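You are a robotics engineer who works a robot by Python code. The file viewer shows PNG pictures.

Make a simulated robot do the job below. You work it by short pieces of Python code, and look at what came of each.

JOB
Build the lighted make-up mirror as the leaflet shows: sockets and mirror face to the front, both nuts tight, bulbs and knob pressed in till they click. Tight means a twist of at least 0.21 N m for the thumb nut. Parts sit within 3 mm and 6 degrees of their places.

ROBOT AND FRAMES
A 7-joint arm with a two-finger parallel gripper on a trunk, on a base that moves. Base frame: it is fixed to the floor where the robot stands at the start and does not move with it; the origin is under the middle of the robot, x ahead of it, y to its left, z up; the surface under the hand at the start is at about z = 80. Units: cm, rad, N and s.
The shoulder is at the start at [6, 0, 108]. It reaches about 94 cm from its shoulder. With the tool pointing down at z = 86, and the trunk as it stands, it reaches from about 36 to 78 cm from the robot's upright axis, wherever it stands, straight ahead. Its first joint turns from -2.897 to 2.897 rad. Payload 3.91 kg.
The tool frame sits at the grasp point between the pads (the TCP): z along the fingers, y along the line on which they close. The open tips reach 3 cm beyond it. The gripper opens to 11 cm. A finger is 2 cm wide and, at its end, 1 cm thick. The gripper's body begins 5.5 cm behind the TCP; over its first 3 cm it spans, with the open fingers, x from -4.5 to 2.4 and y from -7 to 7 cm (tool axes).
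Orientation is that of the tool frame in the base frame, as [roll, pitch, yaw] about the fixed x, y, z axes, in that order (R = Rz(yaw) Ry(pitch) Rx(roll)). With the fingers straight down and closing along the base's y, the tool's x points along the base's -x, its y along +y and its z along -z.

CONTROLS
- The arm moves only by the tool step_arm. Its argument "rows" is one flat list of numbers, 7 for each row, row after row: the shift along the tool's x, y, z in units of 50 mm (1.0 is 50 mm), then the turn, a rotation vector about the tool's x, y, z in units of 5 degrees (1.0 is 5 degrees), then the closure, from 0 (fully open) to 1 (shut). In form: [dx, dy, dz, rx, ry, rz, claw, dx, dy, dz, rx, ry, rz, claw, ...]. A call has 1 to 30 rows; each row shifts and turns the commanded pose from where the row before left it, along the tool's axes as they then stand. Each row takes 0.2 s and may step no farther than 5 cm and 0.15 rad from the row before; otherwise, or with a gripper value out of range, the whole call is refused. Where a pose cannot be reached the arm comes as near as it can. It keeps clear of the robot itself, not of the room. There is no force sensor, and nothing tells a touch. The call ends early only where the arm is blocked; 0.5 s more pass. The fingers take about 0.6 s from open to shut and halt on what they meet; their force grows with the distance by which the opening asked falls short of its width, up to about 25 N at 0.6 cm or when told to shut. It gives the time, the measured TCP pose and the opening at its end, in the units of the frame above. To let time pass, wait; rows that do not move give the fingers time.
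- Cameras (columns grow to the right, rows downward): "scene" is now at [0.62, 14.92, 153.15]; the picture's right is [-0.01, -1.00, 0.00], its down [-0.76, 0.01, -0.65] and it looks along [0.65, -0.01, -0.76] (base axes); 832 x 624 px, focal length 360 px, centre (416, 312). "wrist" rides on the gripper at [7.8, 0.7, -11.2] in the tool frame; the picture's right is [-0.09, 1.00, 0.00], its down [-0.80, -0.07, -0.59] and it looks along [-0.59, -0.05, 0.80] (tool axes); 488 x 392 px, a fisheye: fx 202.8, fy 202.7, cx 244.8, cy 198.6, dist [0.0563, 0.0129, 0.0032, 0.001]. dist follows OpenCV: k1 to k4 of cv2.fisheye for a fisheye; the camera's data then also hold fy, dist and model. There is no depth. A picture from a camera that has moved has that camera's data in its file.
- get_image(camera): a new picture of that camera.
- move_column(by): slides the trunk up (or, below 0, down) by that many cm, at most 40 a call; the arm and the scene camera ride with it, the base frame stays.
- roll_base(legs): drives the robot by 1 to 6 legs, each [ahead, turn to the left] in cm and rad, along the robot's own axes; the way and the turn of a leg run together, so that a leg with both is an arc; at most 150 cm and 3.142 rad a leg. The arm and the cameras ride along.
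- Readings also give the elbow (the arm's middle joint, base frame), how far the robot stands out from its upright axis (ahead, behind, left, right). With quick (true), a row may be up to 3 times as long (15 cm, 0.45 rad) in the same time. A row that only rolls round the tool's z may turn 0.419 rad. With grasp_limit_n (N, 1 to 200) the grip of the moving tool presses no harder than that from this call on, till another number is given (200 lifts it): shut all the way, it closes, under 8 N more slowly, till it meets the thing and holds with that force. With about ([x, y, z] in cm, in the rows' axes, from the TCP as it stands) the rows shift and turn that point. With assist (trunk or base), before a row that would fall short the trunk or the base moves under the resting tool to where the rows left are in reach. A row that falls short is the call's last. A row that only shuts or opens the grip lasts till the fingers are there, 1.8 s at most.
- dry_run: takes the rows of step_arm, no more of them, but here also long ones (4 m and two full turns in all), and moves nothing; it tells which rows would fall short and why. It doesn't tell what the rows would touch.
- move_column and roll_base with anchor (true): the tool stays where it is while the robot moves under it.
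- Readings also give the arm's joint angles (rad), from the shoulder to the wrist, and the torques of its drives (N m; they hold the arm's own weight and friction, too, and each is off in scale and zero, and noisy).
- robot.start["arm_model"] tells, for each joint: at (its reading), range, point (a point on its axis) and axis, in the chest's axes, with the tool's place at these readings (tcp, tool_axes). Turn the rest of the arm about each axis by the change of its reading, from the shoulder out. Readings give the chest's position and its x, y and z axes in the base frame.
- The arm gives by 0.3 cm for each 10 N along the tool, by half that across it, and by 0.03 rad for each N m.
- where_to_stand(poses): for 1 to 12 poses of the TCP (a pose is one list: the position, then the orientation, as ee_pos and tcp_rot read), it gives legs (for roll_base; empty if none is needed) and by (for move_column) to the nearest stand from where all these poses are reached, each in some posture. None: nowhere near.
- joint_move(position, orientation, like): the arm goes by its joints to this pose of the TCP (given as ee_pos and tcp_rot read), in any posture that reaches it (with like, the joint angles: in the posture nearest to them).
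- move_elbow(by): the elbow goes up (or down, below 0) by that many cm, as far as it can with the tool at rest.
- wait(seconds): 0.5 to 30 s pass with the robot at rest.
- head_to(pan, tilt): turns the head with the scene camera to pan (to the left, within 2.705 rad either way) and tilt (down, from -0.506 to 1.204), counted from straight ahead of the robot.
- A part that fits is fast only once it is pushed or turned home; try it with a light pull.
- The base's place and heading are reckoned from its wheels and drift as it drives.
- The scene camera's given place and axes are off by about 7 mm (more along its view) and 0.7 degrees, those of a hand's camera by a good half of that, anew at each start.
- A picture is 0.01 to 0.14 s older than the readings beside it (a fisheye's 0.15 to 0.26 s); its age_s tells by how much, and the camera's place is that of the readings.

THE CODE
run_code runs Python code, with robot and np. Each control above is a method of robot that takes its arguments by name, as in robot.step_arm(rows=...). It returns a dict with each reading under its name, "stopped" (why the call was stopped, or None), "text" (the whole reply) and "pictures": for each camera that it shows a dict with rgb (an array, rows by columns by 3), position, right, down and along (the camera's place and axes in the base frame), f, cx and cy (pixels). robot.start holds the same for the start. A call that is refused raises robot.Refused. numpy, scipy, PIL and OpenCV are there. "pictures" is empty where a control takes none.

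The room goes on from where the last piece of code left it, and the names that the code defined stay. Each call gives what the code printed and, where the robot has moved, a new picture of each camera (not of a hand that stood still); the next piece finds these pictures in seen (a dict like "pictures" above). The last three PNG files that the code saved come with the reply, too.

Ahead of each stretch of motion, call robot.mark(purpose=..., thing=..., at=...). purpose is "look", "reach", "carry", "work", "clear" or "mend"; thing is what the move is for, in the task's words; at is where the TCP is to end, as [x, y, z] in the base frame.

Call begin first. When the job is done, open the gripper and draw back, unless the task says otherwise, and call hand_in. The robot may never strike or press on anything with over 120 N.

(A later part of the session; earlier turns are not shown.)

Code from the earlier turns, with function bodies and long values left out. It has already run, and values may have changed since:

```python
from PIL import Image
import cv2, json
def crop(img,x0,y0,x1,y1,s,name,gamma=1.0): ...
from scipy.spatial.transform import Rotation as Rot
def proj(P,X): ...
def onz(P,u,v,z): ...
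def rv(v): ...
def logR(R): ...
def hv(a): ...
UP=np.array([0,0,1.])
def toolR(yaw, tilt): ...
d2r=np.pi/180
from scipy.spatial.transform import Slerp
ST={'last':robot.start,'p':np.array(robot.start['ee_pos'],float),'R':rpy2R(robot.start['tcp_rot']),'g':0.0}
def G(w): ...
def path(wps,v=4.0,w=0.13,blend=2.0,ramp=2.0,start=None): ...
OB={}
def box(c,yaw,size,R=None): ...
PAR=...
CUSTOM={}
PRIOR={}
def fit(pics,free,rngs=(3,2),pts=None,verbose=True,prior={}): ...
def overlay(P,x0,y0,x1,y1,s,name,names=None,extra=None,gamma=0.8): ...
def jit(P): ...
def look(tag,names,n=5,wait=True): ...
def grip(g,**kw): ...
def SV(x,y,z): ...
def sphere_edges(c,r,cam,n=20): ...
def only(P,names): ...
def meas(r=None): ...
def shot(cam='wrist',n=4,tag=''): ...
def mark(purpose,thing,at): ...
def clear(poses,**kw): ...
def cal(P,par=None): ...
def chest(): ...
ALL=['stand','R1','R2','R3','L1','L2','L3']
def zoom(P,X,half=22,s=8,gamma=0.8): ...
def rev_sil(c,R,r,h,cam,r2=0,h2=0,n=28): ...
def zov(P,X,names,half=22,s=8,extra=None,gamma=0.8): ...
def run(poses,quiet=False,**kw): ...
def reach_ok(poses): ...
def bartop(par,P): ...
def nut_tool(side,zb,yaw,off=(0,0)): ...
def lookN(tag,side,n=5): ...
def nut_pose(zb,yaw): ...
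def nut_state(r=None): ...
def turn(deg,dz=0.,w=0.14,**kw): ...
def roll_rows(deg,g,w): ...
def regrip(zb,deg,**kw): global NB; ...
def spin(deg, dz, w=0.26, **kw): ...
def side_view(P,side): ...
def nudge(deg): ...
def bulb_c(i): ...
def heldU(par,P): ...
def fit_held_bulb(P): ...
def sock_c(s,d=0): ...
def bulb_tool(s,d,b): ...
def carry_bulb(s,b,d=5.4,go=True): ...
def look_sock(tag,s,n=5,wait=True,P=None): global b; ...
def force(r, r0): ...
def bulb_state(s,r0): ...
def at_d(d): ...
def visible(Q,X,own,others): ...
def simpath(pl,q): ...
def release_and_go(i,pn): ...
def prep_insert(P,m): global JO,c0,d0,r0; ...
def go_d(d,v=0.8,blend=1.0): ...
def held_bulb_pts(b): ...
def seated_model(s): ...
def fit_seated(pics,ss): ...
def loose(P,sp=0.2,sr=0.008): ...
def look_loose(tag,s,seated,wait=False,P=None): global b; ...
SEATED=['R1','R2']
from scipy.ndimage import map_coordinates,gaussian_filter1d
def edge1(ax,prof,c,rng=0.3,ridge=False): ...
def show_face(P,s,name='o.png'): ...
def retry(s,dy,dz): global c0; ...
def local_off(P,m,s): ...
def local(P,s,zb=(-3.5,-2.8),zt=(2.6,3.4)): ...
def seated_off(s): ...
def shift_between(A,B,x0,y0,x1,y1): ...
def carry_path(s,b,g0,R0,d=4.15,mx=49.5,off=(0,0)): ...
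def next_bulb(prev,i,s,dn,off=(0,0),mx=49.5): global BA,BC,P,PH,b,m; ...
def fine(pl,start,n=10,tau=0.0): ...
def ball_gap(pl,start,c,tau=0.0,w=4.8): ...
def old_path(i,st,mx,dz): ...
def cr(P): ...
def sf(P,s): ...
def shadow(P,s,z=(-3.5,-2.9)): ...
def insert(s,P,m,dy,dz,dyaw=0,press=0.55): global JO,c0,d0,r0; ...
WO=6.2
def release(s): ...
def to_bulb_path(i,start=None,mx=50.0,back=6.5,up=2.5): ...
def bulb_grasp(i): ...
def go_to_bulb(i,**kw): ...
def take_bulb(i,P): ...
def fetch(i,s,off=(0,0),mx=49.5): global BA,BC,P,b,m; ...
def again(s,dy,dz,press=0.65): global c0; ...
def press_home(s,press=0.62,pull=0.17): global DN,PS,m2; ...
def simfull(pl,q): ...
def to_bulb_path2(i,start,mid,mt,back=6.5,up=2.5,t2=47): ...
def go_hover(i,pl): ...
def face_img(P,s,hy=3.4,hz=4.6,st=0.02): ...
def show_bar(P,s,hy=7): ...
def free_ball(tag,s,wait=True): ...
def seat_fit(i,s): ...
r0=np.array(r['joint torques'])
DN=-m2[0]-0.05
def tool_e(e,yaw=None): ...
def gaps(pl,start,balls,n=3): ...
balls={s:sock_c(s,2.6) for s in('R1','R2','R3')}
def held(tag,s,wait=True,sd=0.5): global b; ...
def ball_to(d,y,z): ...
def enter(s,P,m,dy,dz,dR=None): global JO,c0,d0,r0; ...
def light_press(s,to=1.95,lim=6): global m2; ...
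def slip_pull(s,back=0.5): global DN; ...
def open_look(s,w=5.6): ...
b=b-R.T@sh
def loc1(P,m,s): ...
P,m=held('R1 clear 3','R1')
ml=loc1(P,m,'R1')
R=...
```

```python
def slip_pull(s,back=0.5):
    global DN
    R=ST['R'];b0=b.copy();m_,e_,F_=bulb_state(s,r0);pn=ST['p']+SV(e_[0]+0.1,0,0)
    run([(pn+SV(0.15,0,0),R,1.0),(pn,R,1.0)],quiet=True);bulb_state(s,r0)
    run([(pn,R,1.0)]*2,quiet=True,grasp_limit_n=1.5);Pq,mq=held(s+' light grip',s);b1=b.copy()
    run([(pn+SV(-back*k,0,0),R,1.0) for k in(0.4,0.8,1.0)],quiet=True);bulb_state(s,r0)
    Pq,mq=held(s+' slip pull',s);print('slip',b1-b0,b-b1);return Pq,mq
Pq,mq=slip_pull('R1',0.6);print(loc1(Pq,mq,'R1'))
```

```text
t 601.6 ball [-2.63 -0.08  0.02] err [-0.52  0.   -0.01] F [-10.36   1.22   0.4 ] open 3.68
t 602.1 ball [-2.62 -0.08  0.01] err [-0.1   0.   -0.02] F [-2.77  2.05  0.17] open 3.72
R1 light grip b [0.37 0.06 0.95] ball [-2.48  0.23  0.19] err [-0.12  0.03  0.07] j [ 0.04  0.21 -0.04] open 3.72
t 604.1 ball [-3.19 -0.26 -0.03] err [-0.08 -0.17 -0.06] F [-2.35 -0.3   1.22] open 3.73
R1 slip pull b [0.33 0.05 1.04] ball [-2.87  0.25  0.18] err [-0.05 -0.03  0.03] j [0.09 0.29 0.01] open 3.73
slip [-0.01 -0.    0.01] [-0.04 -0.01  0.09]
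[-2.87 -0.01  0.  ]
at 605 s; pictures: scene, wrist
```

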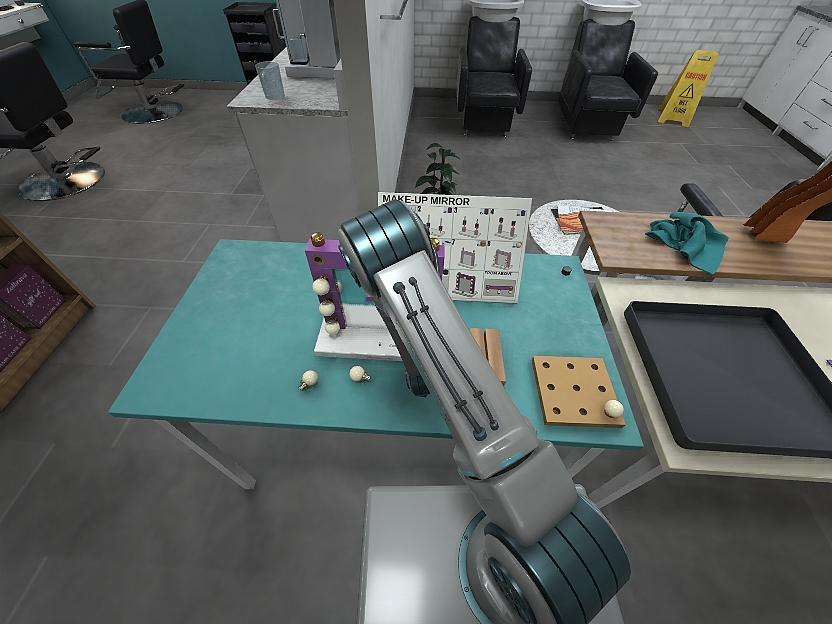

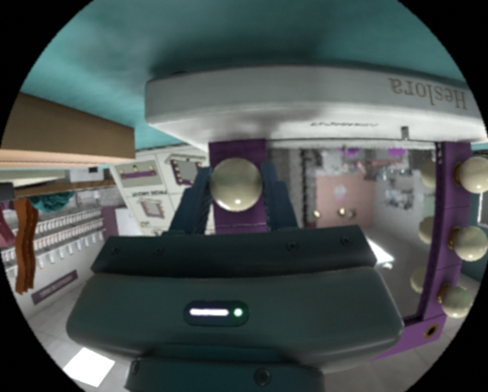

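```python
R=ST['R'];cb=ST['p']+R@b;mc=np.array([-3.1,-0.01,0.0]);mark('mend','bulb',ball_to(4.0,0,0)-R@b)
run(path([(ball_to(3.9,0.0,0.0)-R@b,None,1.0,0.6),(ball_to(5.1,0.0,0)-R@b,R,1.0),(ball_to(4.0,0.0,0.03)-R@b,R,1.0,0.6)],v=1.0,w=0.04,blend=0.8),quiet=True,grasp_limit_n=16)
P,m=held('R1 clear 4','R1');ml=loc1(P,m,'R1');print(ml)
if abs(ml[1])<0.25 and abs(ml[2])<0.25 and enter('R1',P,m,-ml[1],-ml[2]+0.02):
    bo=b.copy();light_press('R1',1.6,16);PS,mp=held('R1 pressed','R1');print(loc1(PS,mp,'R1'),'slip',b-bo)
```

```text
R1 clear 4 b [0.36 0.05 1.01] ball [-3.92  0.22  0.24] err [-0.14  0.02  0.15] j [ 0.07  0.22 -0.08] open 3.64
[-3.92 -0.03  0.06]
t 607.5 ball [-3.26  0.13  0.01] err [-0.01 -0.09 -0.04] F [-1.41  0.03  1.06] open 3.64
t 609.0 ball [-2.54  0.11  0.11] err [-0.93 -0.12  0.06] F [-16.52  -0.64   1.23] open 3.64
R1 pressed b [0.34 0.06 1.02] ball [-2.57  0.17  0.15] err [-0.94 -0.02  0.06] j [ 0.02  0.18 -0.04] open 3.64
[-2.57 -0.02 -0.03] slip [-0.02  0.01  0.01]
at 610 s; pictures: scene, wrist
```

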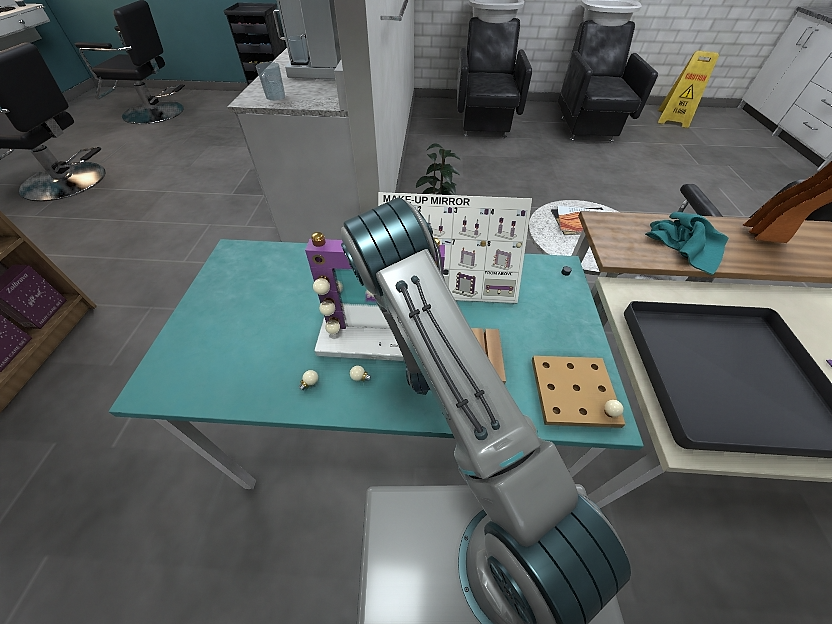

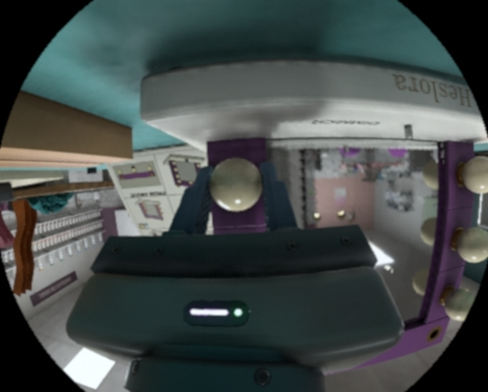

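```python
Pq,mq=slip_pull('R1',0.6);print(loc1(Pq,mq,'R1'))
```

```text
t 609.5 ball [-2.52  0.12  0.11] err [-0.93 -0.12  0.06] F [-16.94  -0.26   1.07] open 3.64
t 610.1 ball [-2.51  0.12  0.11] err [-0.1  -0.12  0.05] F [-3.01  0.09 -0.75] open 3.64
R1 light grip b [0.33 0.05 1.04] ball [-2.6   0.    0.19] err [-0.12 -0.07  0.06] j [-0.03  0.06 -0.01] open 3.72
t 612.9 ball [-3.18  0.17  0.06] err [-0.19 -0.06  0.  ] F [-1.77  0.04  1.15] open 3.73
R1 slip pull b [0.2  0.05 1.31] ball [-2.96  0.02  0.16] err [-0.14 -0.02  0.03] j [-0.07  0.04  0.01] open 3.73
slip [-0.01 -0.    0.01] [-0.13  0.    0.27]
[-2.96 -0.02 -0.04]
at 613 s; pictures: scene, wrist
```

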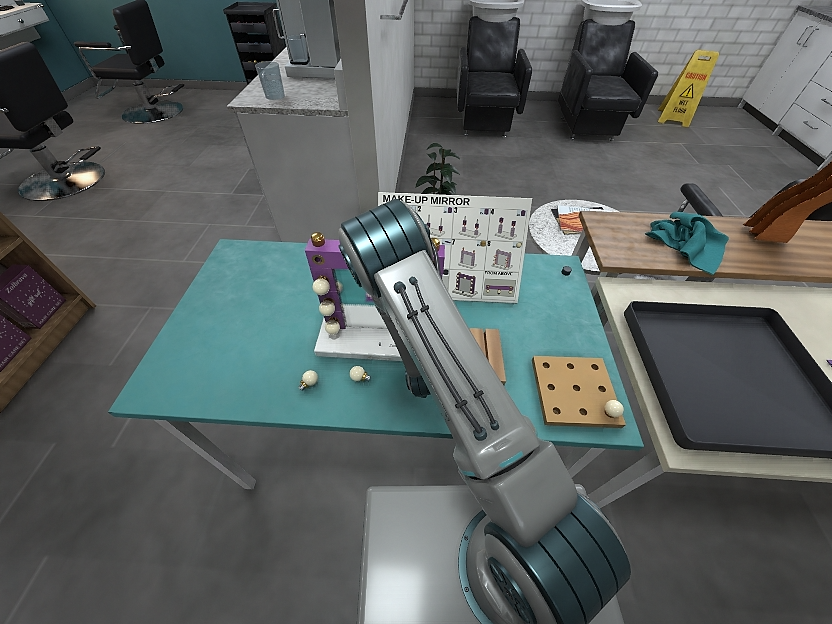

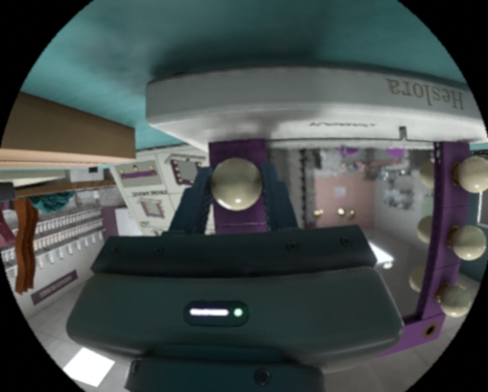

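```python
R=ST['R'];cb=ST['p']+R@b;mc=np.array([-3.0,-0.02,-0.04]);mark('mend','bulb',ball_to(4.0,0,0)-R@b)
run(path([(ball_to(3.9,0.0,-0.02)-R@b,None,1.0,0.6),(ball_to(5.1,0.0,0)-R@b,R,1.0),(ball_to(4.0,0.0,0.0)-R@b,R,1.0,0.6)],v=1.0,w=0.04,blend=0.8),quiet=True,grasp_limit_n=8)
P,m=held('R1 clear 5','R1');ml=loc1(P,m,'R1');print(ml)
def let_go(s,w=5.6):
    R=ST['R'];m_,e_,F_=bulb_state(s,r0);pn=ST['p']+SV(min(0,e_[0]+0.22),0,0);mark('clear','bulb',pn)
    run([(pn,R,1.0),(pn,R,1.0)],quiet=True);bulb_state(s,r0)
    run([(pn,R,1.0),(pn,R,1.0),(pn,R,G(w))],quiet=True,grasp_limit_n=1.5)
    return held(s+' free',s)
if abs(ml[1])<0.25 and abs(ml[2])<0.25 and enter('R1',P,m,-ml[1],-ml[2]+0.02):
    light_press('R1',1.95,8);Pq,mq=let_go('R1');print(loc1(Pq,mq,'R1'))
```

```text
R1 clear 5 b [0.21 0.06 1.29] ball [-3.7   0.29  0.25] err [0.01 0.06 0.04] j [0.07 0.19 0.05] open 3.69
[-3.7   0.03  0.07]
t 616.3 ball [-3.26  0.15  0.22] err [-0.   -0.05  0.06] F [-1.22 -0.07  1.05] open 3.69
t 617.6 ball [-2.39  0.22  0.07] err [-0.44  0.03 -0.09] F [-9.34 -0.82  1.35] open 3.69
t 617.6 ball [-2.39  0.22  0.07] err [-0.44  0.03 -0.09] F [-9.34 -0.82  1.35] open 3.69
t 618.1 ball [-2.38  0.23  0.07] err [-0.21  0.03 -0.09] F [-5.92 -0.2   0.73] open 3.69
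R1 free b [0.35 0.04 1.04] ball [-2.64 -0.03  0.19] err [-0.02  0.05  0.08] j [-0.11 -0.04 -0.  ] open 5.61
[-2.64 -0.02 -0.01]
at 619 s; pictures: scene, wrist
```

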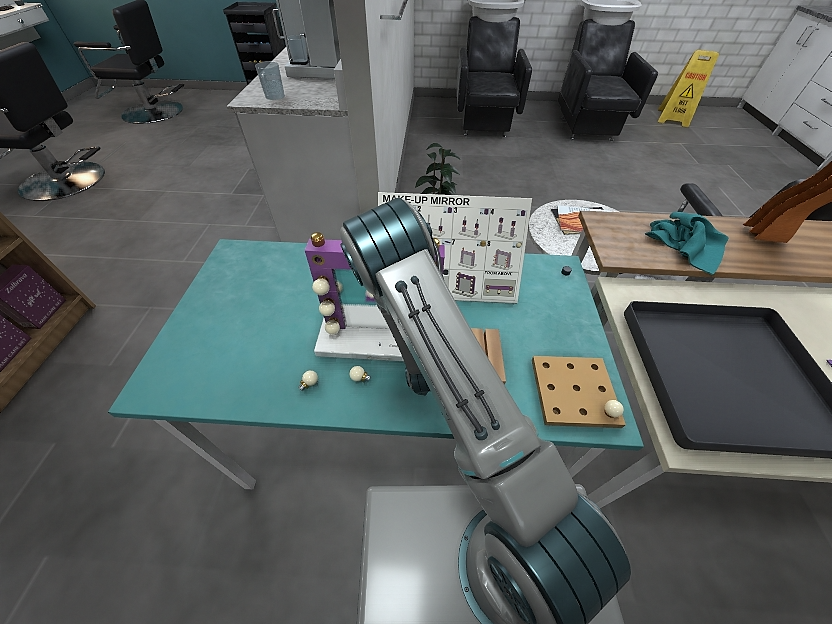

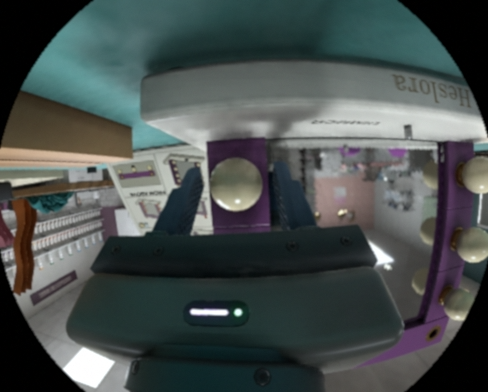

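```python
SEATED.append('R1');OB['b_R1']=box(sock_c('R1',2.6),PAR['sa'],[3.8,3.8,3.8])
S7_=shot('scene',12,'fallen A B');crop(S7_['rgb'],290,360,380,396,13,'s.png',gamma=0.8)
Q=cal(S7_);print([onz(Q,u,v,81.82) for u,v in((310.3,378.3),(357.3,373.7))],[onz(Q,u,v,80.75) for u,v in((301.3,388.2),(368.5,378))])
```

```text
[array([50.85, 48.49, 81.82]), array([52.01, 36.92, 81.82])] [array([48.71, 50.57, 80.75]), array([51.36, 34.16, 80.75])]
at 619 s; pictures: s.png
```

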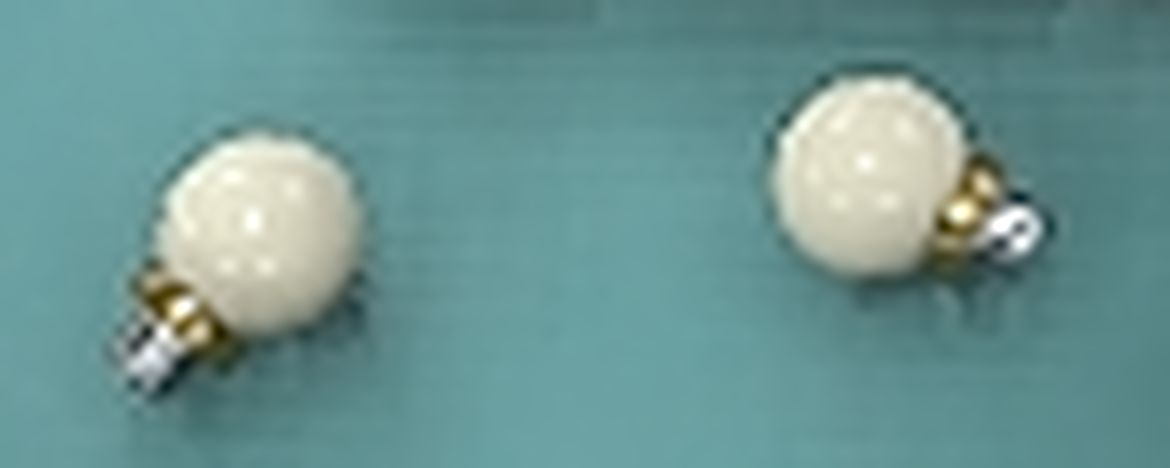

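```python
PAR.update(Lrc=1.2,LLc=2.58,Lrs=0.7,LLs=3.7,Ax=50.85,Ay=48.49,Aa=136*d2r,Bx=52.01,By=36.92,Ba=-103*d2r,Lz=81.82,Lsa=16.2*d2r)
def bulb_edges(c,a,cam,par,ball=True):
    X=[];T=[]
    if ball:
        Xs,Ts=sphere_edges(c,par['ur'],cam,n=36)
        for x,t in zip(Xs,Ts):
            v=x-cam;v/=np.linalg.norm(v);hit=False   # skip where the collar lies behind or before the rim
            for s in (1.6,2.0,2.4):
                w=c+a*s-cam;hit|=np.linalg.norm(w-v*(w@v))<par['Lrc']+0.15
            if not hit: X.append(x);T.append(t)
    def vis(x):
        v=x-cam;L=np.linalg.norm(v);v/=L;w=c-cam;return np.linalg.norm(w-v*(w@v))>par['ur']+0.12
    d=c+3*a-cam;d/=np.linalg.norm(d);u=np.cross(a,d);u/=np.linalg.norm(u);w=np.cross(a,u);w*=np.sign(w@(a-d*(a@d)))
    for r,ss in((par['Lrc'],np.arange(1.7,par['LLc']-0.1,0.15) if False else (1.8,1.95,2.1,2.25,2.4)),(par['Lrs'],(2.9,3.05,3.2,3.35,3.5))):
        for s in ss:
            for sg in(-1,1): X.append(c+a*s+sg*u*r);T.append(a)
    for r,L,angs in((par['Lrc'],par['LLc'],(-70,-55,55,70)),(par['Lrs']*0.9,par['LLs'],(-50,-25,0,25,50))):
        for t in np.array(angs)*d2r: X.append(c+a*L+r*(np.cos(t)*w+np.sin(t)*u));T.append(-np.sin(t)*w+np.cos(t)*u)
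    X=np.array(X);T=np.array(T);return X,T,[(c,np.eye(3),np.ones(3)*1.1)]
def lying_axis(k,par=None):
    par=par or PAR;return hv(par[k+'a'])*np.cos(par['Lsa'])-UP*np.sin(par['Lsa'])
def lying_c(k,par=None):
    par=par or PAR;return np.array([par[k+'x'],par[k+'y'],par['Lz']])
ZL=1.6
def lying_grasp(k):
    R=toolR(PAR[k+'a'],0);return lying_c(k)-R@[0,0.03,ZL],R
def place_R(ax):
    R=toolR(PAR['sa'],PAR['Lsa']);a=R@ax;t=SV(1,0,0);return rv(np.cross(a,t)/np.linalg.norm(np.cross(a,t)+1e-12)*np.arccos(np.clip(a@t,-1,1)))@R
OB['fA']=box(lying_c('A'),0,[3.8,3.8,3.8]);OB['fB']=box(lying_c('B'),0,[3.8,3.8,3.8])
q0=np.array(ST['last']['joint angles']);ch,hd=chest();st=(ST['p'],ST['R'],ST['g'])
gB,RB=lying_grasp('B')
plB=path([(ST['p']+SV(-2.6,0,0.6),None,G(WO),0.6),(ST['p']+SV(-6.5,0,2.5),tool_e(38),None,0.8),(np.array([51.5,27,93]),toolR(-50*d2r,22*d2r),None),(gB+[0,0,7],RB,G(5.0)),(gB+[0,0,4],RB,G(5.0),0.6)],v=4.4,w=0.14)
qs,e,mg,stp=simfull(plB+[(gB,RB,0)],q0);print(len(plB),round(e,3),mg,round(stp,2),qs[-1]);clear(fine(plB,st,2)[5:]+[(gB,RB,G(5))],top=8,skip=['fB']);print(gaps(plB[:5],st,balls))
def carry_lying(s,bq,ax,g0,R0,d=4.3,off=(0,0)):
    R=place_R(ax);p=sock_c(s,d)+SV(0,*off)-R@bq
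    Rm=Slerp([0,1],Rot.from_matrix([R0,R]))(0.62).as_matrix()
    return path([(g0+[0,0,3],None,None,0.4),(np.array([52,0.5*g0[1]+0.5*p[1],101]),Rm,None),(p+SV(-3.2,0,0.3),R,None),(p+SV(-1.2,0,0),R,None,0.5),(p,R,None,0.25)],v=4.4,w=0.14,start=(g0,R0,1.0))
axl=np.array([-np.cos(PAR['Lsa']),0,np.sin(PAR['Lsa'])]);bl=np.array([0,0.03,ZL])
def held_pts(b,ax):
    u=np.random.default_rng(0).normal(size=(80,3));u/=np.linalg.norm(u,axis=1)[:,None];return np.vstack([b+1.9*u,b+2.95*ax+0.75*u])
pl=carry_lying('TM',bl,axl,gB,RB);pe=(sock_c('TM',2.4)-pl[-1][1]@bl,pl[-1][1],1);qs,e,mg,stp=simfull(pl+[pe],qs[-1]);print(len(pl),round(e,3),mg,round(stp,2),qs[-1]);clear(pl[2:],held=held_pts(bl,axl),wmin=3.7,top=8,skip=['fB'])
```

```text
20 0.0 [1.96 1.03 2.19 0.16 0.   0.93 2.11] 0.48 [-0.49  0.96  0.14  1.79  2.85 -0.41 -0.51]
36 rows; nearest: 0.4 fing-table@35 | 1.0 fing-base@35 | 1.4 fing-b_R1@0 | 3.7 body-b_L2@33 | 3.7 body-b_L3@28 | 3.7 fing-b_R2@0 | 3.9 cam-b_L2@35 | 3.9 cam-b_L3@34 ; arm (4.4, 'fore', 'b_L3', 35)
   ik end [-0.49  0.96  0.14  1.79  2.85 -0.41 -0.51  0.  ] worst err 0.0 margin [1.97 1.09 2.21 0.16 0.   1.   2.13] elbow [ 39.53  24.81 134.54]
{'R1': (4.86, 0.95), 'R2': (1.48, 3.92), 'R3': (6.17, 9.0)}
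19 0.0 [2.38 1.09 2.   0.61 0.01 1.23 0.89] 0.16 [-0.05  0.55  0.56  1.74  2.49 -0.78 -2.11]
17 rows; nearest: 0.6 held-topbar@16 | 2.4 fing-base@0 | 2.7 held-mirror@16 | 3.0 body-b_L3@2 | 3.0 fing-topbar@16 | 3.3 body-b_L2@1 | 3.3 held-table@0 | 3.7 fing-table@0 ; arm (4.7, 'wrist', 'b_L3', 0)
   ik end [ 0.13  0.61  0.85  1.8   2.28 -0.86 -1.93  0.  ] worst err 0.0 margin [2.55 1.13 1.71 0.61 0.36 1.15 1.07] elbow [ 34.06   8.39 145.78]
at 619 s; pictures: none, as the robot has not moved
```

```python
import itertools
res=[]
def way_B(mid,myaw,mt,t,st):
    RB=toolR(PAR['Ba'],t*d2r);gB=lying_c('B')-RB@[0,0.03,ZL+t/100]
    return path([(st[0]+SV(-2.6,0,0.6),None,G(WO),0.6),(st[0]+SV(-6.5,0,2.5),tool_e(38),None,0.8),(np.array(mid,float),toolR(myaw*d2r,mt*d2r),None),(gB+[0,0,7],RB,G(5.0)),(gB+[0,0,4],RB,G(5.0),0.6)],v=4.4,w=0.14,start=st),gB,RB
for mid,myaw,mt,t in itertools.product(((51,21,93),(51,27,93),(48,23,92)),(-10,-35,-70),(0,15,35),(0,10)):
    pl,g_,R_=way_B(mid,myaw,mt,t,st);qs,e,mg,stp=simfull(pl+[(g_,R_,0)],q0);res.append((len(pl),round(mg.min(),2),round(mg[4],2),round(stp,2),mid,myaw,mt,t,qs[-1].round(2).tolist()))
for r in sorted([r for r in res if r[1]>0.1],key=lambda r:(r[0],r[3]))[:14]: print(r)
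```

```text
(19, np.float64(0.13), np.float64(0.13), np.float64(0.27), (48, 23, 92), -70, 35, 10, [-0.53, 1.01, 0.16, 1.67, 2.71, -0.64, -0.36])
(20, np.float64(0.15), np.float64(1.58), np.float64(0.26), (51, 21, 93), -35, 15, 0, [-1.21, 1.22, -0.85, 1.78, 1.28, 0.83, 1.47])
(20, np.float64(0.15), np.float64(1.62), np.float64(0.26), (51, 21, 93), -70, 0, 0, [-1.19, 1.19, -0.8, 1.78, 1.24, 0.78, 1.49])
(20, np.float64(0.15), np.float64(1.61), np.float64(0.26), (48, 23, 92), -70, 0, 0, [-1.19, 1.19, -0.82, 1.78, 1.25, 0.8, 1.48])
(20, np.float64(0.15), np.float64(1.72), np.float64(0.27), (51, 21, 93), -35, 15, 10, [-1.3, 1.33, -0.97, 1.67, 1.14, 0.97, 1.68])
(20, np.float64(0.15), np.float64(1.67), np.float64(0.27), (51, 21, 93), -70, 0, 10, [-1.26, 1.29, -0.91, 1.67, 1.07, 0.92, 1.71])
(20, np.float64(0.15), np.float64(1.6), np.float64(0.27), (48, 23, 92), -70, 0, 10, [-1.27, 1.29, -0.92, 1.67, 1.08, 0.93, 1.71])
(20, np.float64(0.12), np.float64(0.12), np.float64(0.27), (48, 23, 92), -70, 35, 0, [-0.44, 0.97, 0.21, 1.78, 2.72, -0.43, -0.4])
(20, np.float64(0.15), np.float64(1.56), np.float64(0.3), (48, 23, 92), -35, 15, 0, [-1.23, 1.23, -0.87, 1.78, 1.3, 0.85, 1.46])
(20, np.float64(0.15), np.float64(1.7), np.float64(0.3), (48, 23, 92), -35, 15, 10, [-1.3, 1.34, -0.99, 1.67, 1.16, 0.99, 1.67])
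(20, np.float64(0.13), np.float64(1.49), np.float64(0.35), (51, 21, 93), -10, 35, 0, [-1.27, 1.28, -0.94, 1.78, 1.36, 0.91, 1.44])
(20, np.float64(0.16), np.float64(1.5), np.float64(0.4), (51, 27, 93), -70, 0, 10, [-1.31, 1.35, -1.0, 1.67, 1.16, 1.0, 1.67])
(20, np.float64(0.11), np.float64(0.12), np.float64(0.4), (48, 23, 92), -10, 35, 0, [-0.44, 0.97, 0.21, 1.78, 2.72, -0.43, -0.4])
(20, np.float64(0.14), np.float64(1.43), np.float64(0.41), (51, 21, 93), -10, 35, 10, [-1.34, 1.39, -1.05, 1.67, 1.22, 1.05, 1.64])
at 619 s; pictures: none, as the robot has not moved
```

```python
plB,gB,RB=way_B((51,21,93),-35,15,0,st);qs,e,mg,stp=simfull(plB+[(gB,RB,0)],q0);clear(fine(plB,st,2)[5:]+[(gB,RB,G(5))],top=8,skip=['fB']);print(gaps(plB[:7],st,balls))
def clear_q(q,poses,**kw):
    r=ST['last'];ST['last']={**r,'joint angles':list(q)}
    try: clear(poses,**kw)
    finally: ST['last']=r
qB=qs[-1];pl=carry_lying('TM',bl,axl,gB,RB);pe=(sock_c('TM',2.4)-pl[-1][1]@bl,pl[-1][1],G(WO));qs,e,mg,stp=simfull(pl+[pe],qB);print('TM',len(pl),round(e,3),mg,round(stp,2),qs[-1]);clear_q(qB,pl,held=held_pts(bl,axl),wmin=3.7,top=8,skip=['fB','table'])
qT=qs[-1];gA,RA=lying_grasp('A')
def way_A(st,t=0):
    RA=toolR(PAR['Aa'],t*d2r);gA=lying_c('A')-RA@[0,0.03,ZL]
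    return path([(st[0]+SV(-2.4,0,1.2),None,G(WO),0.6),(st[0]+SV(-6.5,0,2.0),toolR(PAR['sa'],8*d2r),None,0.8),(np.array([48,41,101.]),toolR(65*d2r,0),None),(gA+[-2,0,9],RA,G(5.0)),(gA+[0,0,4],RA,G(5.0),0.6)],v=4.4,w=0.14,start=st),gA,RA
for t in(0,-8):
    plA,gA,RA=way_A(pe,t);qs,e,mg,stp=simfull(plA+[(gA,RA,0)],qT);print('A',t,len(plA),round(e,3),mg,round(stp,2),qs[-1]);clear_q(qT,plA+[(gA,RA,G(5))],top=8,skip=['fA','fB'])
```

```text
36 rows; nearest: 0.4 fing-table@35 | 1.0 fing-base@35 | 1.5 fing-b_R1@0 | 3.7 body-b_L2@33 | 3.7 body-b_L3@32 | 3.7 fing-b_R2@0 | 3.9 cam-b_L2@35 | 3.9 cam-b_L3@34 ; arm (4.4, 'fore', 'b_L3', 35)
   ik end [-1.2   1.2  -0.82  1.78  1.25  0.8   1.48  0.  ] worst err 0.0 margin [1.61 0.86 1.64 0.15 1.61 1.01 1.48] elbow [ 26.25  41.56 127.49]
{'R1': (4.87, 0.95), 'R2': (1.49, 3.93), 'R3': (5.96, 9.0)}
TM 19 0.0 [1.49 0.84 1.52 0.61 1.58 1.15 1.52] 0.11 [-1.14  0.7  -0.96  1.74  0.63  0.77  0.04]
19 rows; nearest: 0.6 held-topbar@18 | 1.8 fing-base@0 | 2.7 held-mirror@18 | 3.0 body-b_L3@4 | 3.0 fing-topbar@18 | 3.3 body-b_L2@3 | 3.5 held-base@0 | 3.9 cam-b_L2@0 ; arm (4.4, 'fore', 'b_L3', 0)
   ik end [-1.2   0.66 -0.98  1.8   0.62  0.75  0.05  0.  ] worst err 0.0 margin [1.49 0.85 1.52 0.61 1.59 1.15 1.52] elbow [ 22.43  31.02 144.58]
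A 0 24 0.0 [1.61 1.   1.56 0.7  2.23 1.12 1.21] 0.11 [-0.89  1.06 -0.16  1.52  0.26  0.58 -1.79]
25 rows; nearest: 0.4 fing-table@24 | 1.5 cam-b_L2@24 | 1.5 cam-b_L3@23 | 1.7 fing-topbar@0 | 3.2 fing-mirror@0 | 4.3 fing-base@24 | 4.6 fore-b_L3@24 | 4.7 body-b_L3@17 ; arm (4.6, 'fore', 'b_L3', 24)
   ik end [-0.89  1.06 -0.16  1.52  0.26  0.58 -1.79  0.  ] worst err 0.0 margin [1.61 1.   1.56 0.7  2.24 1.12 1.21] elbow [ 32.92  35.5  131.26]
A -8 24 0.0 [1.61 0.98 1.56 0.7  2.23 1.12 1.36] 0.11 [-1.01  1.08 -0.26  1.52  0.16  0.57 -1.64]
25 rows; nearest: 0.3 fing-table@24 | 1.7 fing-topbar@0 | 2.6 cam-b_L3@23 | 3.0 cam-b_L2@24 | 3.2 fing-mirror@0 | 4.4 fing-base@24 | 5.3 body-b_L3@12 | 5.5 body-nutR@0 ; arm (7.2, 'wrist', 'b_L3', 24)
   ik end [-1.01  1.08 -0.26  1.52  0.16  0.57 -1.64  0.  ] worst err 0.0 margin [1.61 0.98 1.56 0.7  2.24 1.12 1.36] elbow [ 30.01  37.99 130.75]
at 619 s; pictures: none, as the robot has not moved
```

```python
mark('mend','bulb',gB);run(plB,grasp_limit_n=12)
for k in 'AB': CUSTOM['f'+k]=(lambda k:lambda par,P:bulb_edges(lying_c(k,par),lying_axis(k,par),np.array(P['position']),par))(k)
PB=look('hover B',['fB'],n=6);overlay(PB,190,140,290,240,9,'o.png')
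S8_=shot('scene',8,'after R1');crop(S8_['rgb'],360,220,470,370,6,'s.png')
```

```text
t 623.7 stopped None pos [51.83 36.8  87.36] err [-0.15 -0.12 -0.06] rot err deg [0.13 0.06 0.02] open 5.15 
   q [-1.222, 1.119, -0.864, 1.822, 1.183, 0.833, 1.513] tau [-0.08, -21.1, -7.09, -2.96, 0.12, -0.04, -0.07] chest [4.02, 9.19, 115.92] elbow [25.22, 40.93, 130.14]
at 624 s; pictures: scene, wrist, o.png, s.png
```

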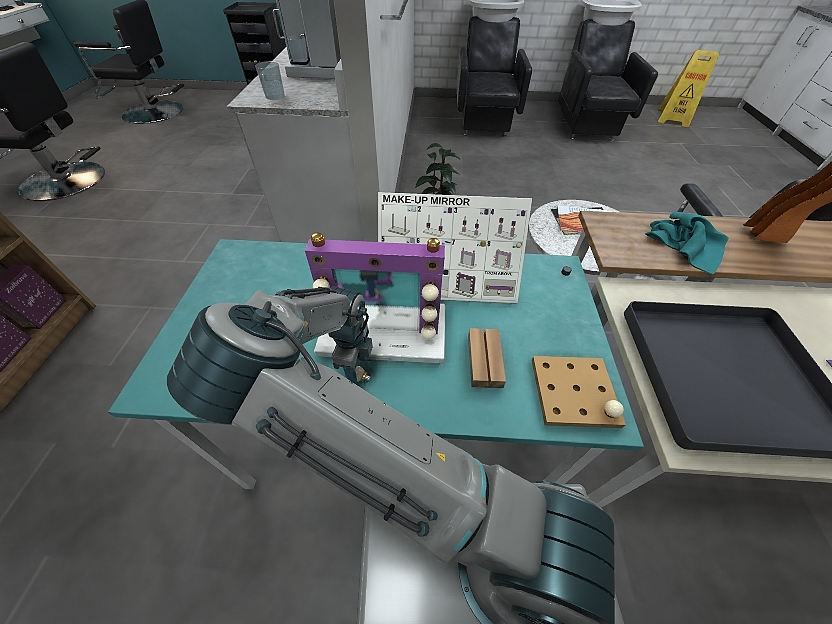

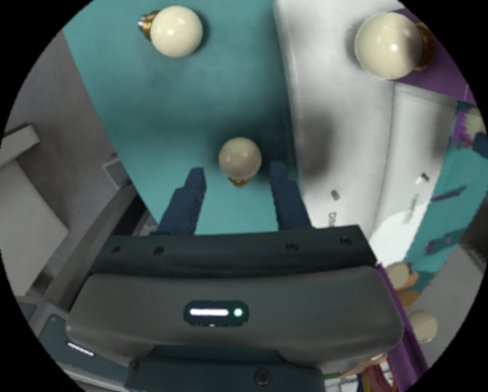

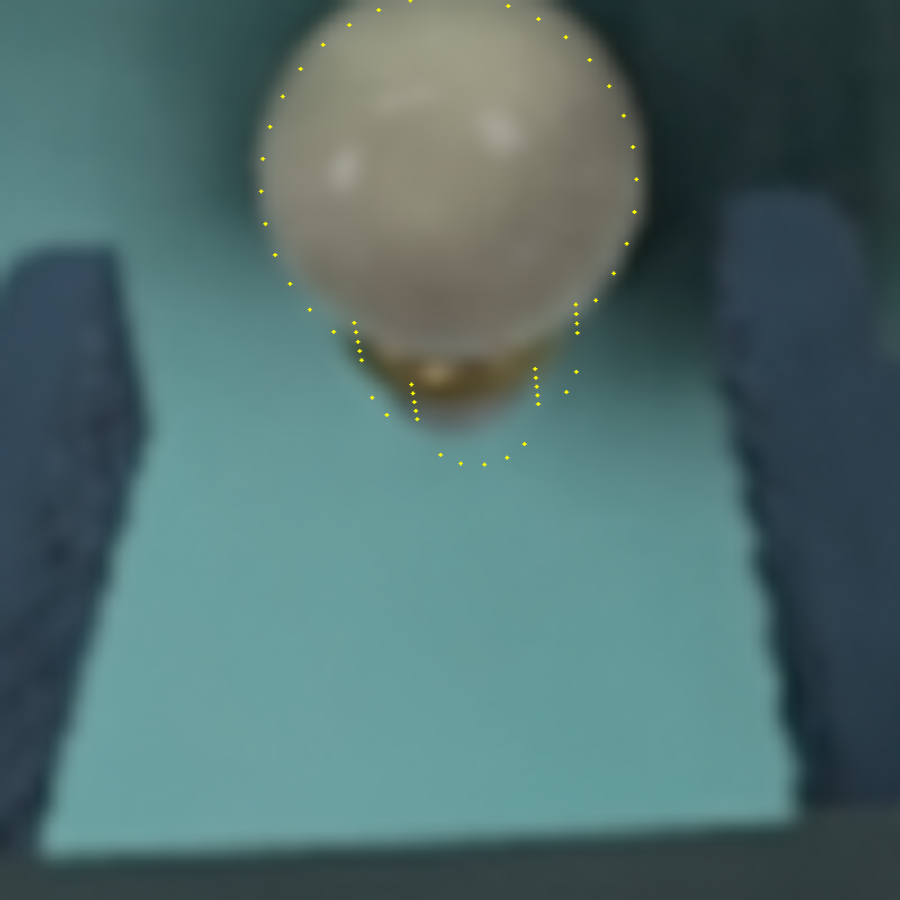

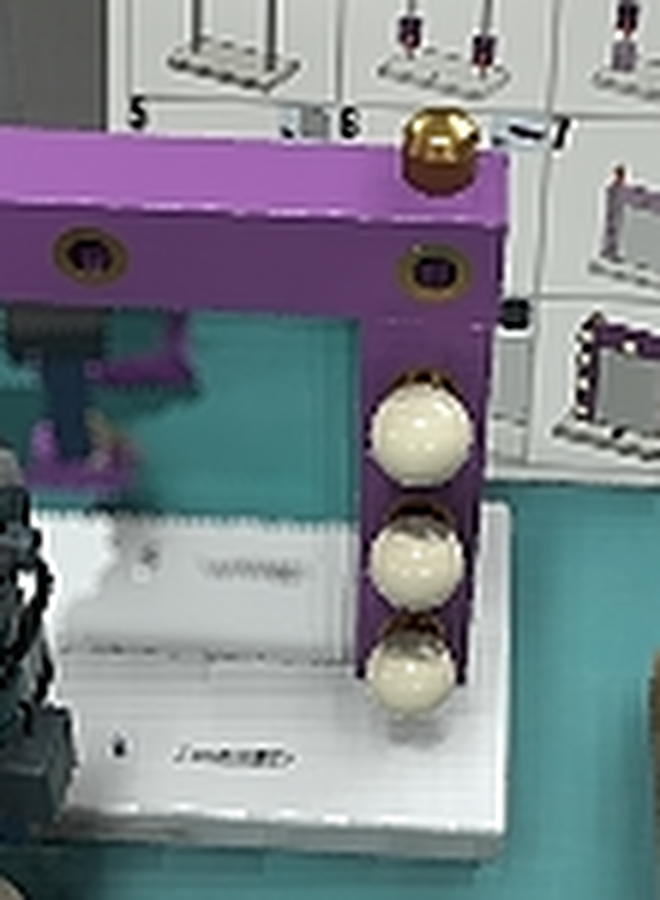

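```python
PB['names']=['stand'];PB['occ']=[box(sock_c('L1',2.6),PAR['sa'],[3.8,3.8,3.8])];fit([PB],jit(PB),verbose=2)
PB['names']=['fA','fB'];PB['occ']=[]
PRIOR.update(Lz=(81.82,0.15))
fit([PB],['Ax','Ay','Bx','By','Lz'],rngs=(6,4,3))
A_=zov(PB,lying_c('A')+lying_axis('A'),['fA'],half=42,s=7);B_=zov(PB,lying_c('B')+lying_axis('B'),['fB'],half=42,s=7);Image.fromarray(np.hstack([A_,B_])).save('o.png')
```

```text
j172x=0.00(0.03) j172y=-0.00(0.03) j172z=0.00(0.03) j172rx=-0.00(0.06) j172ry=0.00(0.06) j172rz=0.00(0.07)
res [(172, 6, 0.98)]
Ax=50.96(0.02) Ay=48.65(0.02) Bx=52.13(0.02) By=37.12(0.03) Lz=81.90(0.07)
res [(172, 111, 0.43)]
at 624 s; pictures: o.png
```

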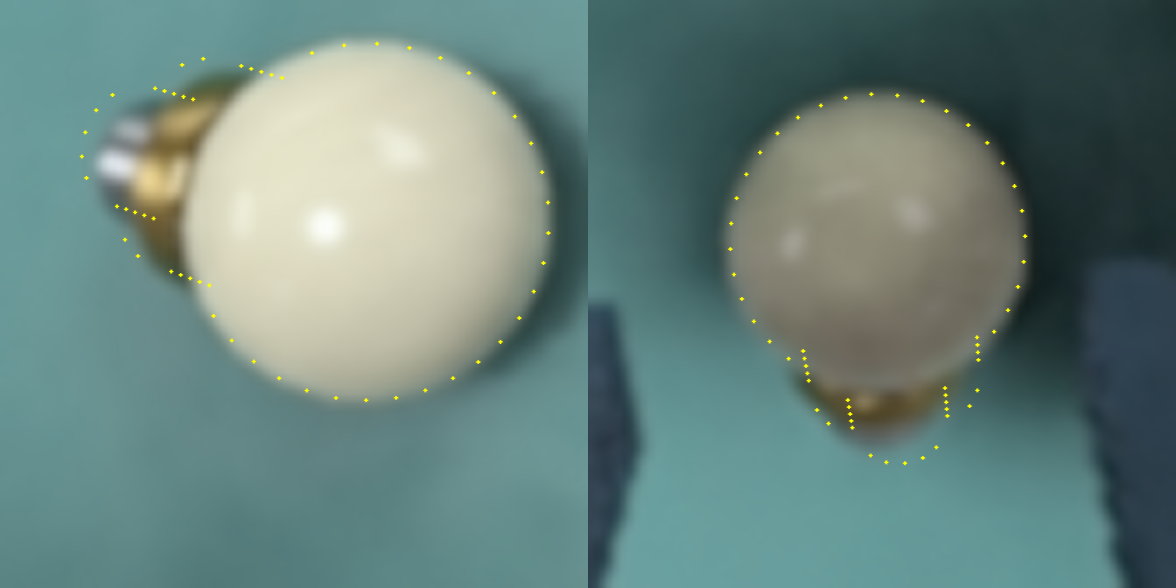

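```python
def axial_view(P,c,a,st=0.012):
    # picture resampled on the plane through the axis that faces the camera
    Q=cal(P);d=c+2.5*a-np.array(Q['position']);d/=np.linalg.norm(d);u=np.cross(a,d);u/=np.linalg.norm(u)
    ss=np.arange(-2.3,5.2,st);ws=np.arange(-2.2,2.2,st);S_,W_=np.meshgrid(ss,ws);X=c+S_.ravel()[:,None]*a+W_.ravel()[:,None]*u;uv=proj(Q,X)
    im=np.stack([map_coordinates(P['rgb'][...,k].astype(float),[uv[:,1],uv[:,0]],order=3) for k in range(3)],-1).reshape(*S_.shape,3);im=(255*(np.clip(im,0,255)/255)**0.75).astype(np.uint8).copy()
    for s in(0,1,2,3,4): im[::8,int((s+2.3)/st)]=(255,0,0)
    for w in(-1,0,1): im[int((w+2.2)/st),::8]=(255,0,0)
    print('view angle to axis',round(np.degrees(np.arccos(a@d)),1),'u',u);return im
S7_['names']=['stand'];S7_['occ']=[];jit(S7_)
Image.fromarray(np.vstack([np.hstack([axial_view(PB,lying_c('A'),lying_axis('A')),axial_view(PB,lying_c('B'),lying_axis('B'))]),np.hstack([axial_view(S7_,np.array([50.85,48.49,81.82]),lying_axis('A')),axial_view(S7_,np.array([52.01,36.92,81.82]),lying_axis('B'))])])).save('o.png')
```

```text
view angle to axis 48.4 u [-0.69 -0.72 -0.02]
view angle to axis 43.5 u [ 0.98 -0.2  -0.07]
view angle to axis 84.0 u [-0.49 -0.71 -0.5 ]
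view angle to axis 88.6 u [ 0.84 -0.32  0.44]
at 624 s; pictures: o.png
```

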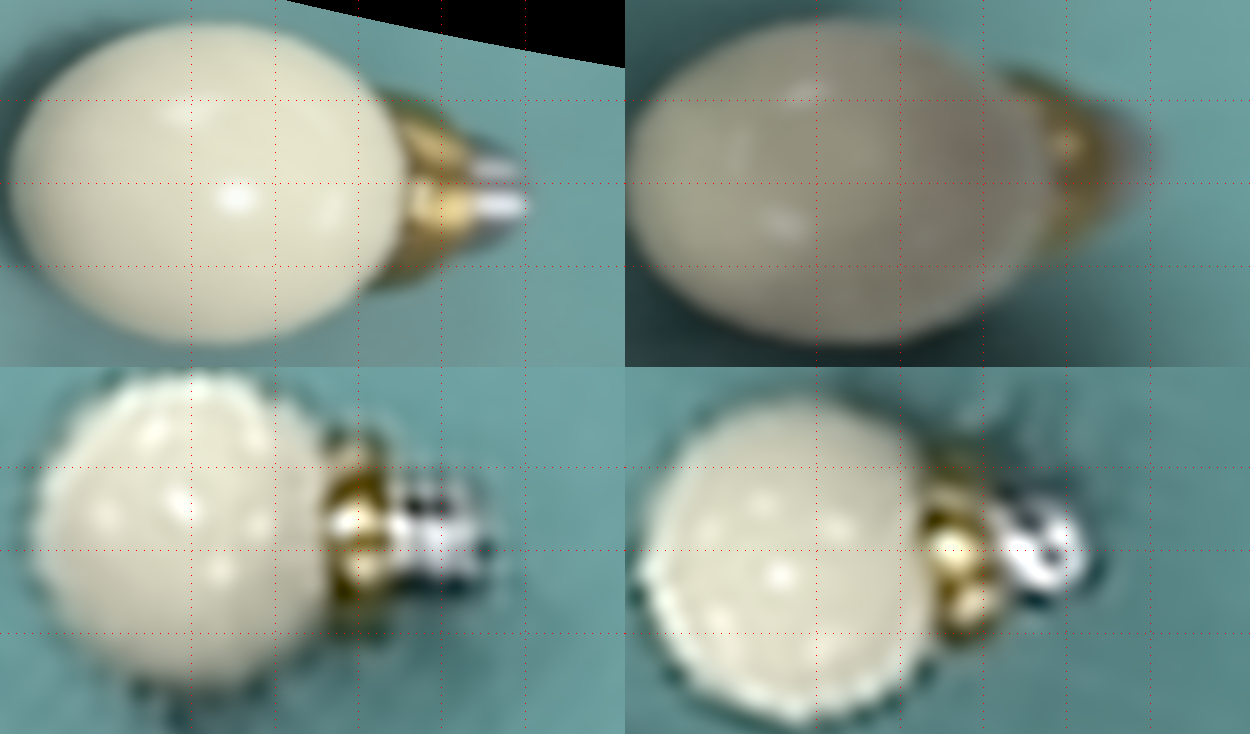

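```python
PAR.update(Lrc=1.23,LLc=2.36,Lrs=0.68,LLs=3.56,Lsa=17.3*d2r,Ba=-107*d2r,Aa=137.5*d2r)
def bulb_cands(c,a,cam,par):
    Xs,Ts=sphere_edges(c,par['ur'],cam,n=36);X=list(Xs);T=list(Ts)
    d=c+3*a-cam;d/=np.linalg.norm(d);u=np.cross(a,d);u/=np.linalg.norm(u);w=np.cross(a,u);w*=np.sign(w@(a-d*(a@d)))
    for r,ss in((par['Lrc'],(1.75,1.9,2.05,2.2)),(par['Lrs'],(2.7,2.85,3.0,3.15,3.3))):
        for s in ss:
            for sg in(-1,1): X.append(c+a*s+sg*u*r);T.append(a)
    for r,L,angs in((par['Lrc']-0.03,par['LLc']-0.03,np.arange(-80,81,10)),(par['Lrs']-0.04,par['LLs']-0.04,np.arange(-75,76,15))):
        for t in angs*d2r: X.append(c+a*L+r*(np.cos(t)*w+np.sin(t)*u));T.append(-np.sin(t)*w+np.cos(t)*u)
    return np.array(X),np.array(T)
def bulb_keep(c,a,cam,par):
    X,T=bulb_cands(c,a,cam,par);V=X-cam;V/=np.linalg.norm(V,axis=1)[:,None];Y=X[:,None]+np.arange(-4,4,0.04)[None,:,None]*V[:,None]-c
    s=Y@a;rr=np.linalg.norm(Y-s[...,None]*a,axis=2)
    sd=np.stack([np.linalg.norm(Y,axis=2)-par['ur'],np.maximum(rr-par['Lrc'],np.maximum(s-par['LLc'],1.4-s)),np.maximum(rr-par['Lrs'],np.maximum(s-par['LLs'],2-s))]).min(2)
    own=np.r_[np.zeros(36),np.ones(8),2*np.ones(10),np.ones(17),2*np.ones(11)].astype(int);sd[own,np.arange(len(X))]=9
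    return sd.min(0)>0.06
KEEP={}
def bulb_model(key,cf,af):
    def f(par,P):
        cam=np.array(P['position']);k=(key,P['id'])
        if k not in KEEP: KEEP[k]=bulb_keep(cf(PAR,P),af(PAR,P),cam,PAR)
        c=cf(par,P);X,T=bulb_cands(c,af(par,P),cam,par);return X[KEEP[k]],T[KEEP[k]],[]
    CUSTOM[key]=f
for k in 'AB': bulb_model('f'+k,(lambda k:lambda par,P:lying_c(k,par))(k),(lambda k:lambda par,P:lying_axis(k,par))(k))
PRIOR.update(Lsa=(17.3*d2r,1.5*d2r),Lrc=(1.23,0.05),LLc=(2.36,0.08),Lrs=(0.68,0.05),LLs=(3.56,0.06))
fit([PB],['Ax','Ay','Aa','Bx','By','Ba','Lz','Lsa','Lrc','LLc','Lrs','LLs'],rngs=(3,2,1.5))
A_=zov(PB,lying_c('A')+lying_axis('A'),['fA'],half=42,s=7);B_=zov(PB,lying_c('B')+lying_axis('B'),['fB'],half=42,s=7);Image.fromarray(np.hstack([A_,B_])).save('o.png')
Image.fromarray(cv2.resize(axial_view(PB,sock_c('L1',2.55),SV(1,0,0)),None,fx=1.6,fy=1.6)).save('r.png')
```

```text
Ax=50.97(0.02) Ay=48.65(0.02) Aa=139.31(0.64) Bx=52.12(0.02) By=37.13(0.03) Ba=-109.19(0.80) Lz=81.95(0.07) Lsa=19.00(1.05) Lrc=1.24(0.02) LLc=2.34(0.05) Lrs=0.66(0.04) LLs=3.52(0.05)
res [(172, 99, 0.17)]
view angle to axis 48.3 u [0.08 1.   0.02]
at 624 s; pictures: o.png, r.png
```

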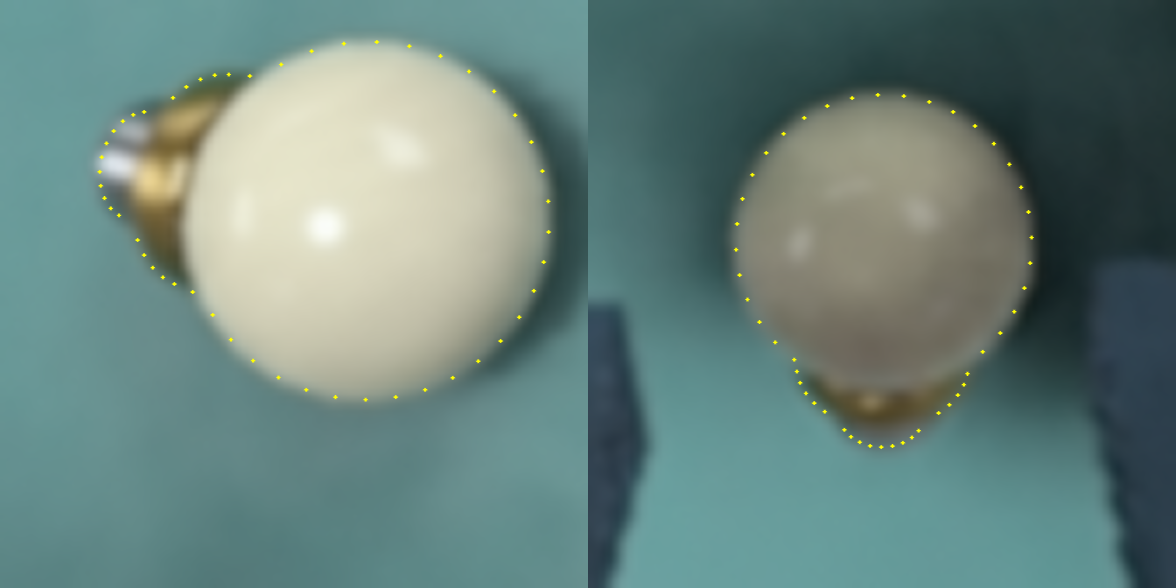

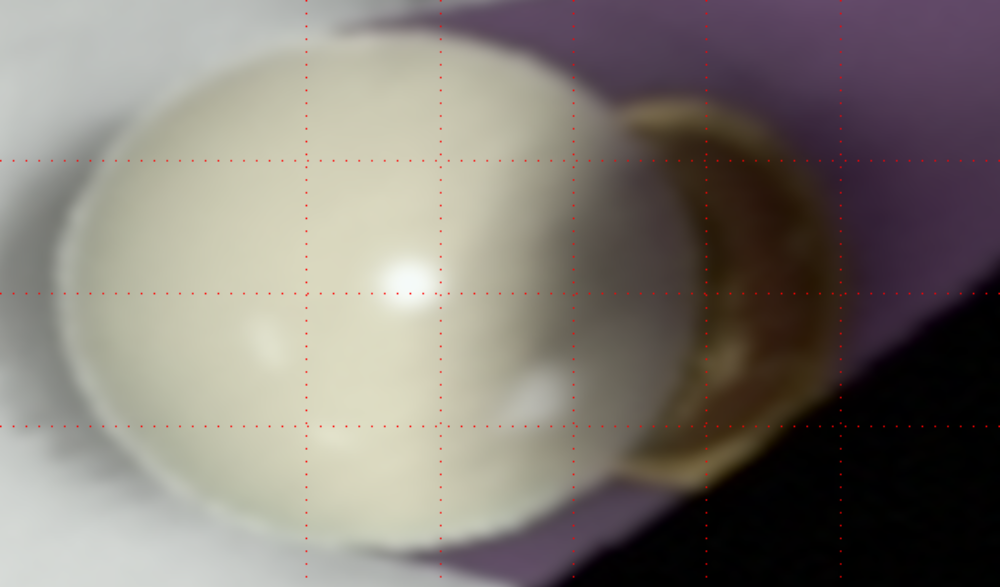

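```python
PAR['Lsa']=18*d2r;PAR['Lz']=81.88
def pick_lying(k,P,t=0):
    R=toolR(PAR[k+'a'],t*d2r);g=lying_c(k)-R@[0,0.04,ZL];Q=cal(P)
    ST['p']=ST['p']+0.7*(Q['p']-ST['p']);ST['R']=rv(0.5*logR(Q['R']@ST['R'].T))@ST['R'];mark('mend','bulb',g)
    run(path([(g+[0,0,2.0],R,G(4.8)),(g,R,G(4.7),0.6)],v=1.6,w=0.06,blend=1.2),quiet=True);p0,R0=meas();print('before closing',R0.T@(lying_c(k)-p0),'tip z',p0[2]-3)
    r=grip(1.0,quiet=True,grasp_limit_n=12);p,R=meas();b=R.T@(lying_c(k)-p);ax=R.T@lying_axis(k);print('in tool',b,ax,r['opening']);assert 3.5<r['opening']<3.85
    OB.pop('f'+k);return b,ax
def ax_of(par): return np.array([-np.cos(par['vpa'])*np.cos(par['vya']),np.sin(par['vya']),np.sin(par['vpa'])*np.cos(par['vya'])])
bulb_model('hS',lambda par,P:P['p']+P['R']@[par['vx'],par['vy'],par['vz']],lambda par,P:P['R']@ax_of(par))
b,ax=pick_lying('B',PB);b[1]=0.04
pl=carry_lying('TM',b,ax,ST['p'].copy(),ST['R'],d=4.6,off=(0,0.1));clear(pl[2:],held=held_pts(b,ax),wmin=3.7,top=5)
mark('carry','bulb',pl[-1][0]);run(pl)
P=look('front of TM',ALL,n=8);PAR.update(vx=b[0],vy=b[1],vz=b[2],vpa=np.arctan2(ax[2],-ax[0]),vya=np.arcsin(ax[1]))
overlay(P,185,145,295,245,9,'o.png',names=ALL+['hS'])
```

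```text
before closing [-0.03 -0.01  1.59] tip z 80.4696675164575
in tool [-0.03 -0.02  1.56] [-0.95  0.    0.31] 3.6
17 rows; nearest: 0.9 held-topbar@16 | 2.4 fing-base@0 | 3.0 body-b_L3@2 | 3.0 held-mirror@16 | 3.2 fing-topbar@16 ; arm (4.5, 'wrist', 'b_L3', 0)
   ik end [-1.19  0.62 -0.93  1.83  0.54  0.67  0.12  0.  ] worst err 0.0 margin [1.49 0.92 1.56 0.61 1.67 1.17 1.43] elbow [ 22.03  29.88 145.55]
t 631.4 stopped None pos [ 59.44  31.67 109.5 ] err [ 0.06 -0.01  0.01] rot err deg [ 0.09  0.06 -0.04] open 3.6 
   q [-1.185, 0.62, -0.922, 1.838, 0.546, 0.667, 0.117] tau [-0.66, -16.91, -5.24, -6.17, 0.07, -0.38, -0.04] chest [4.01, 9.19, 115.92] elbow [22.13, 30.33, 145.43]
at 632 s; pictures: scene, wrist, o.png
```

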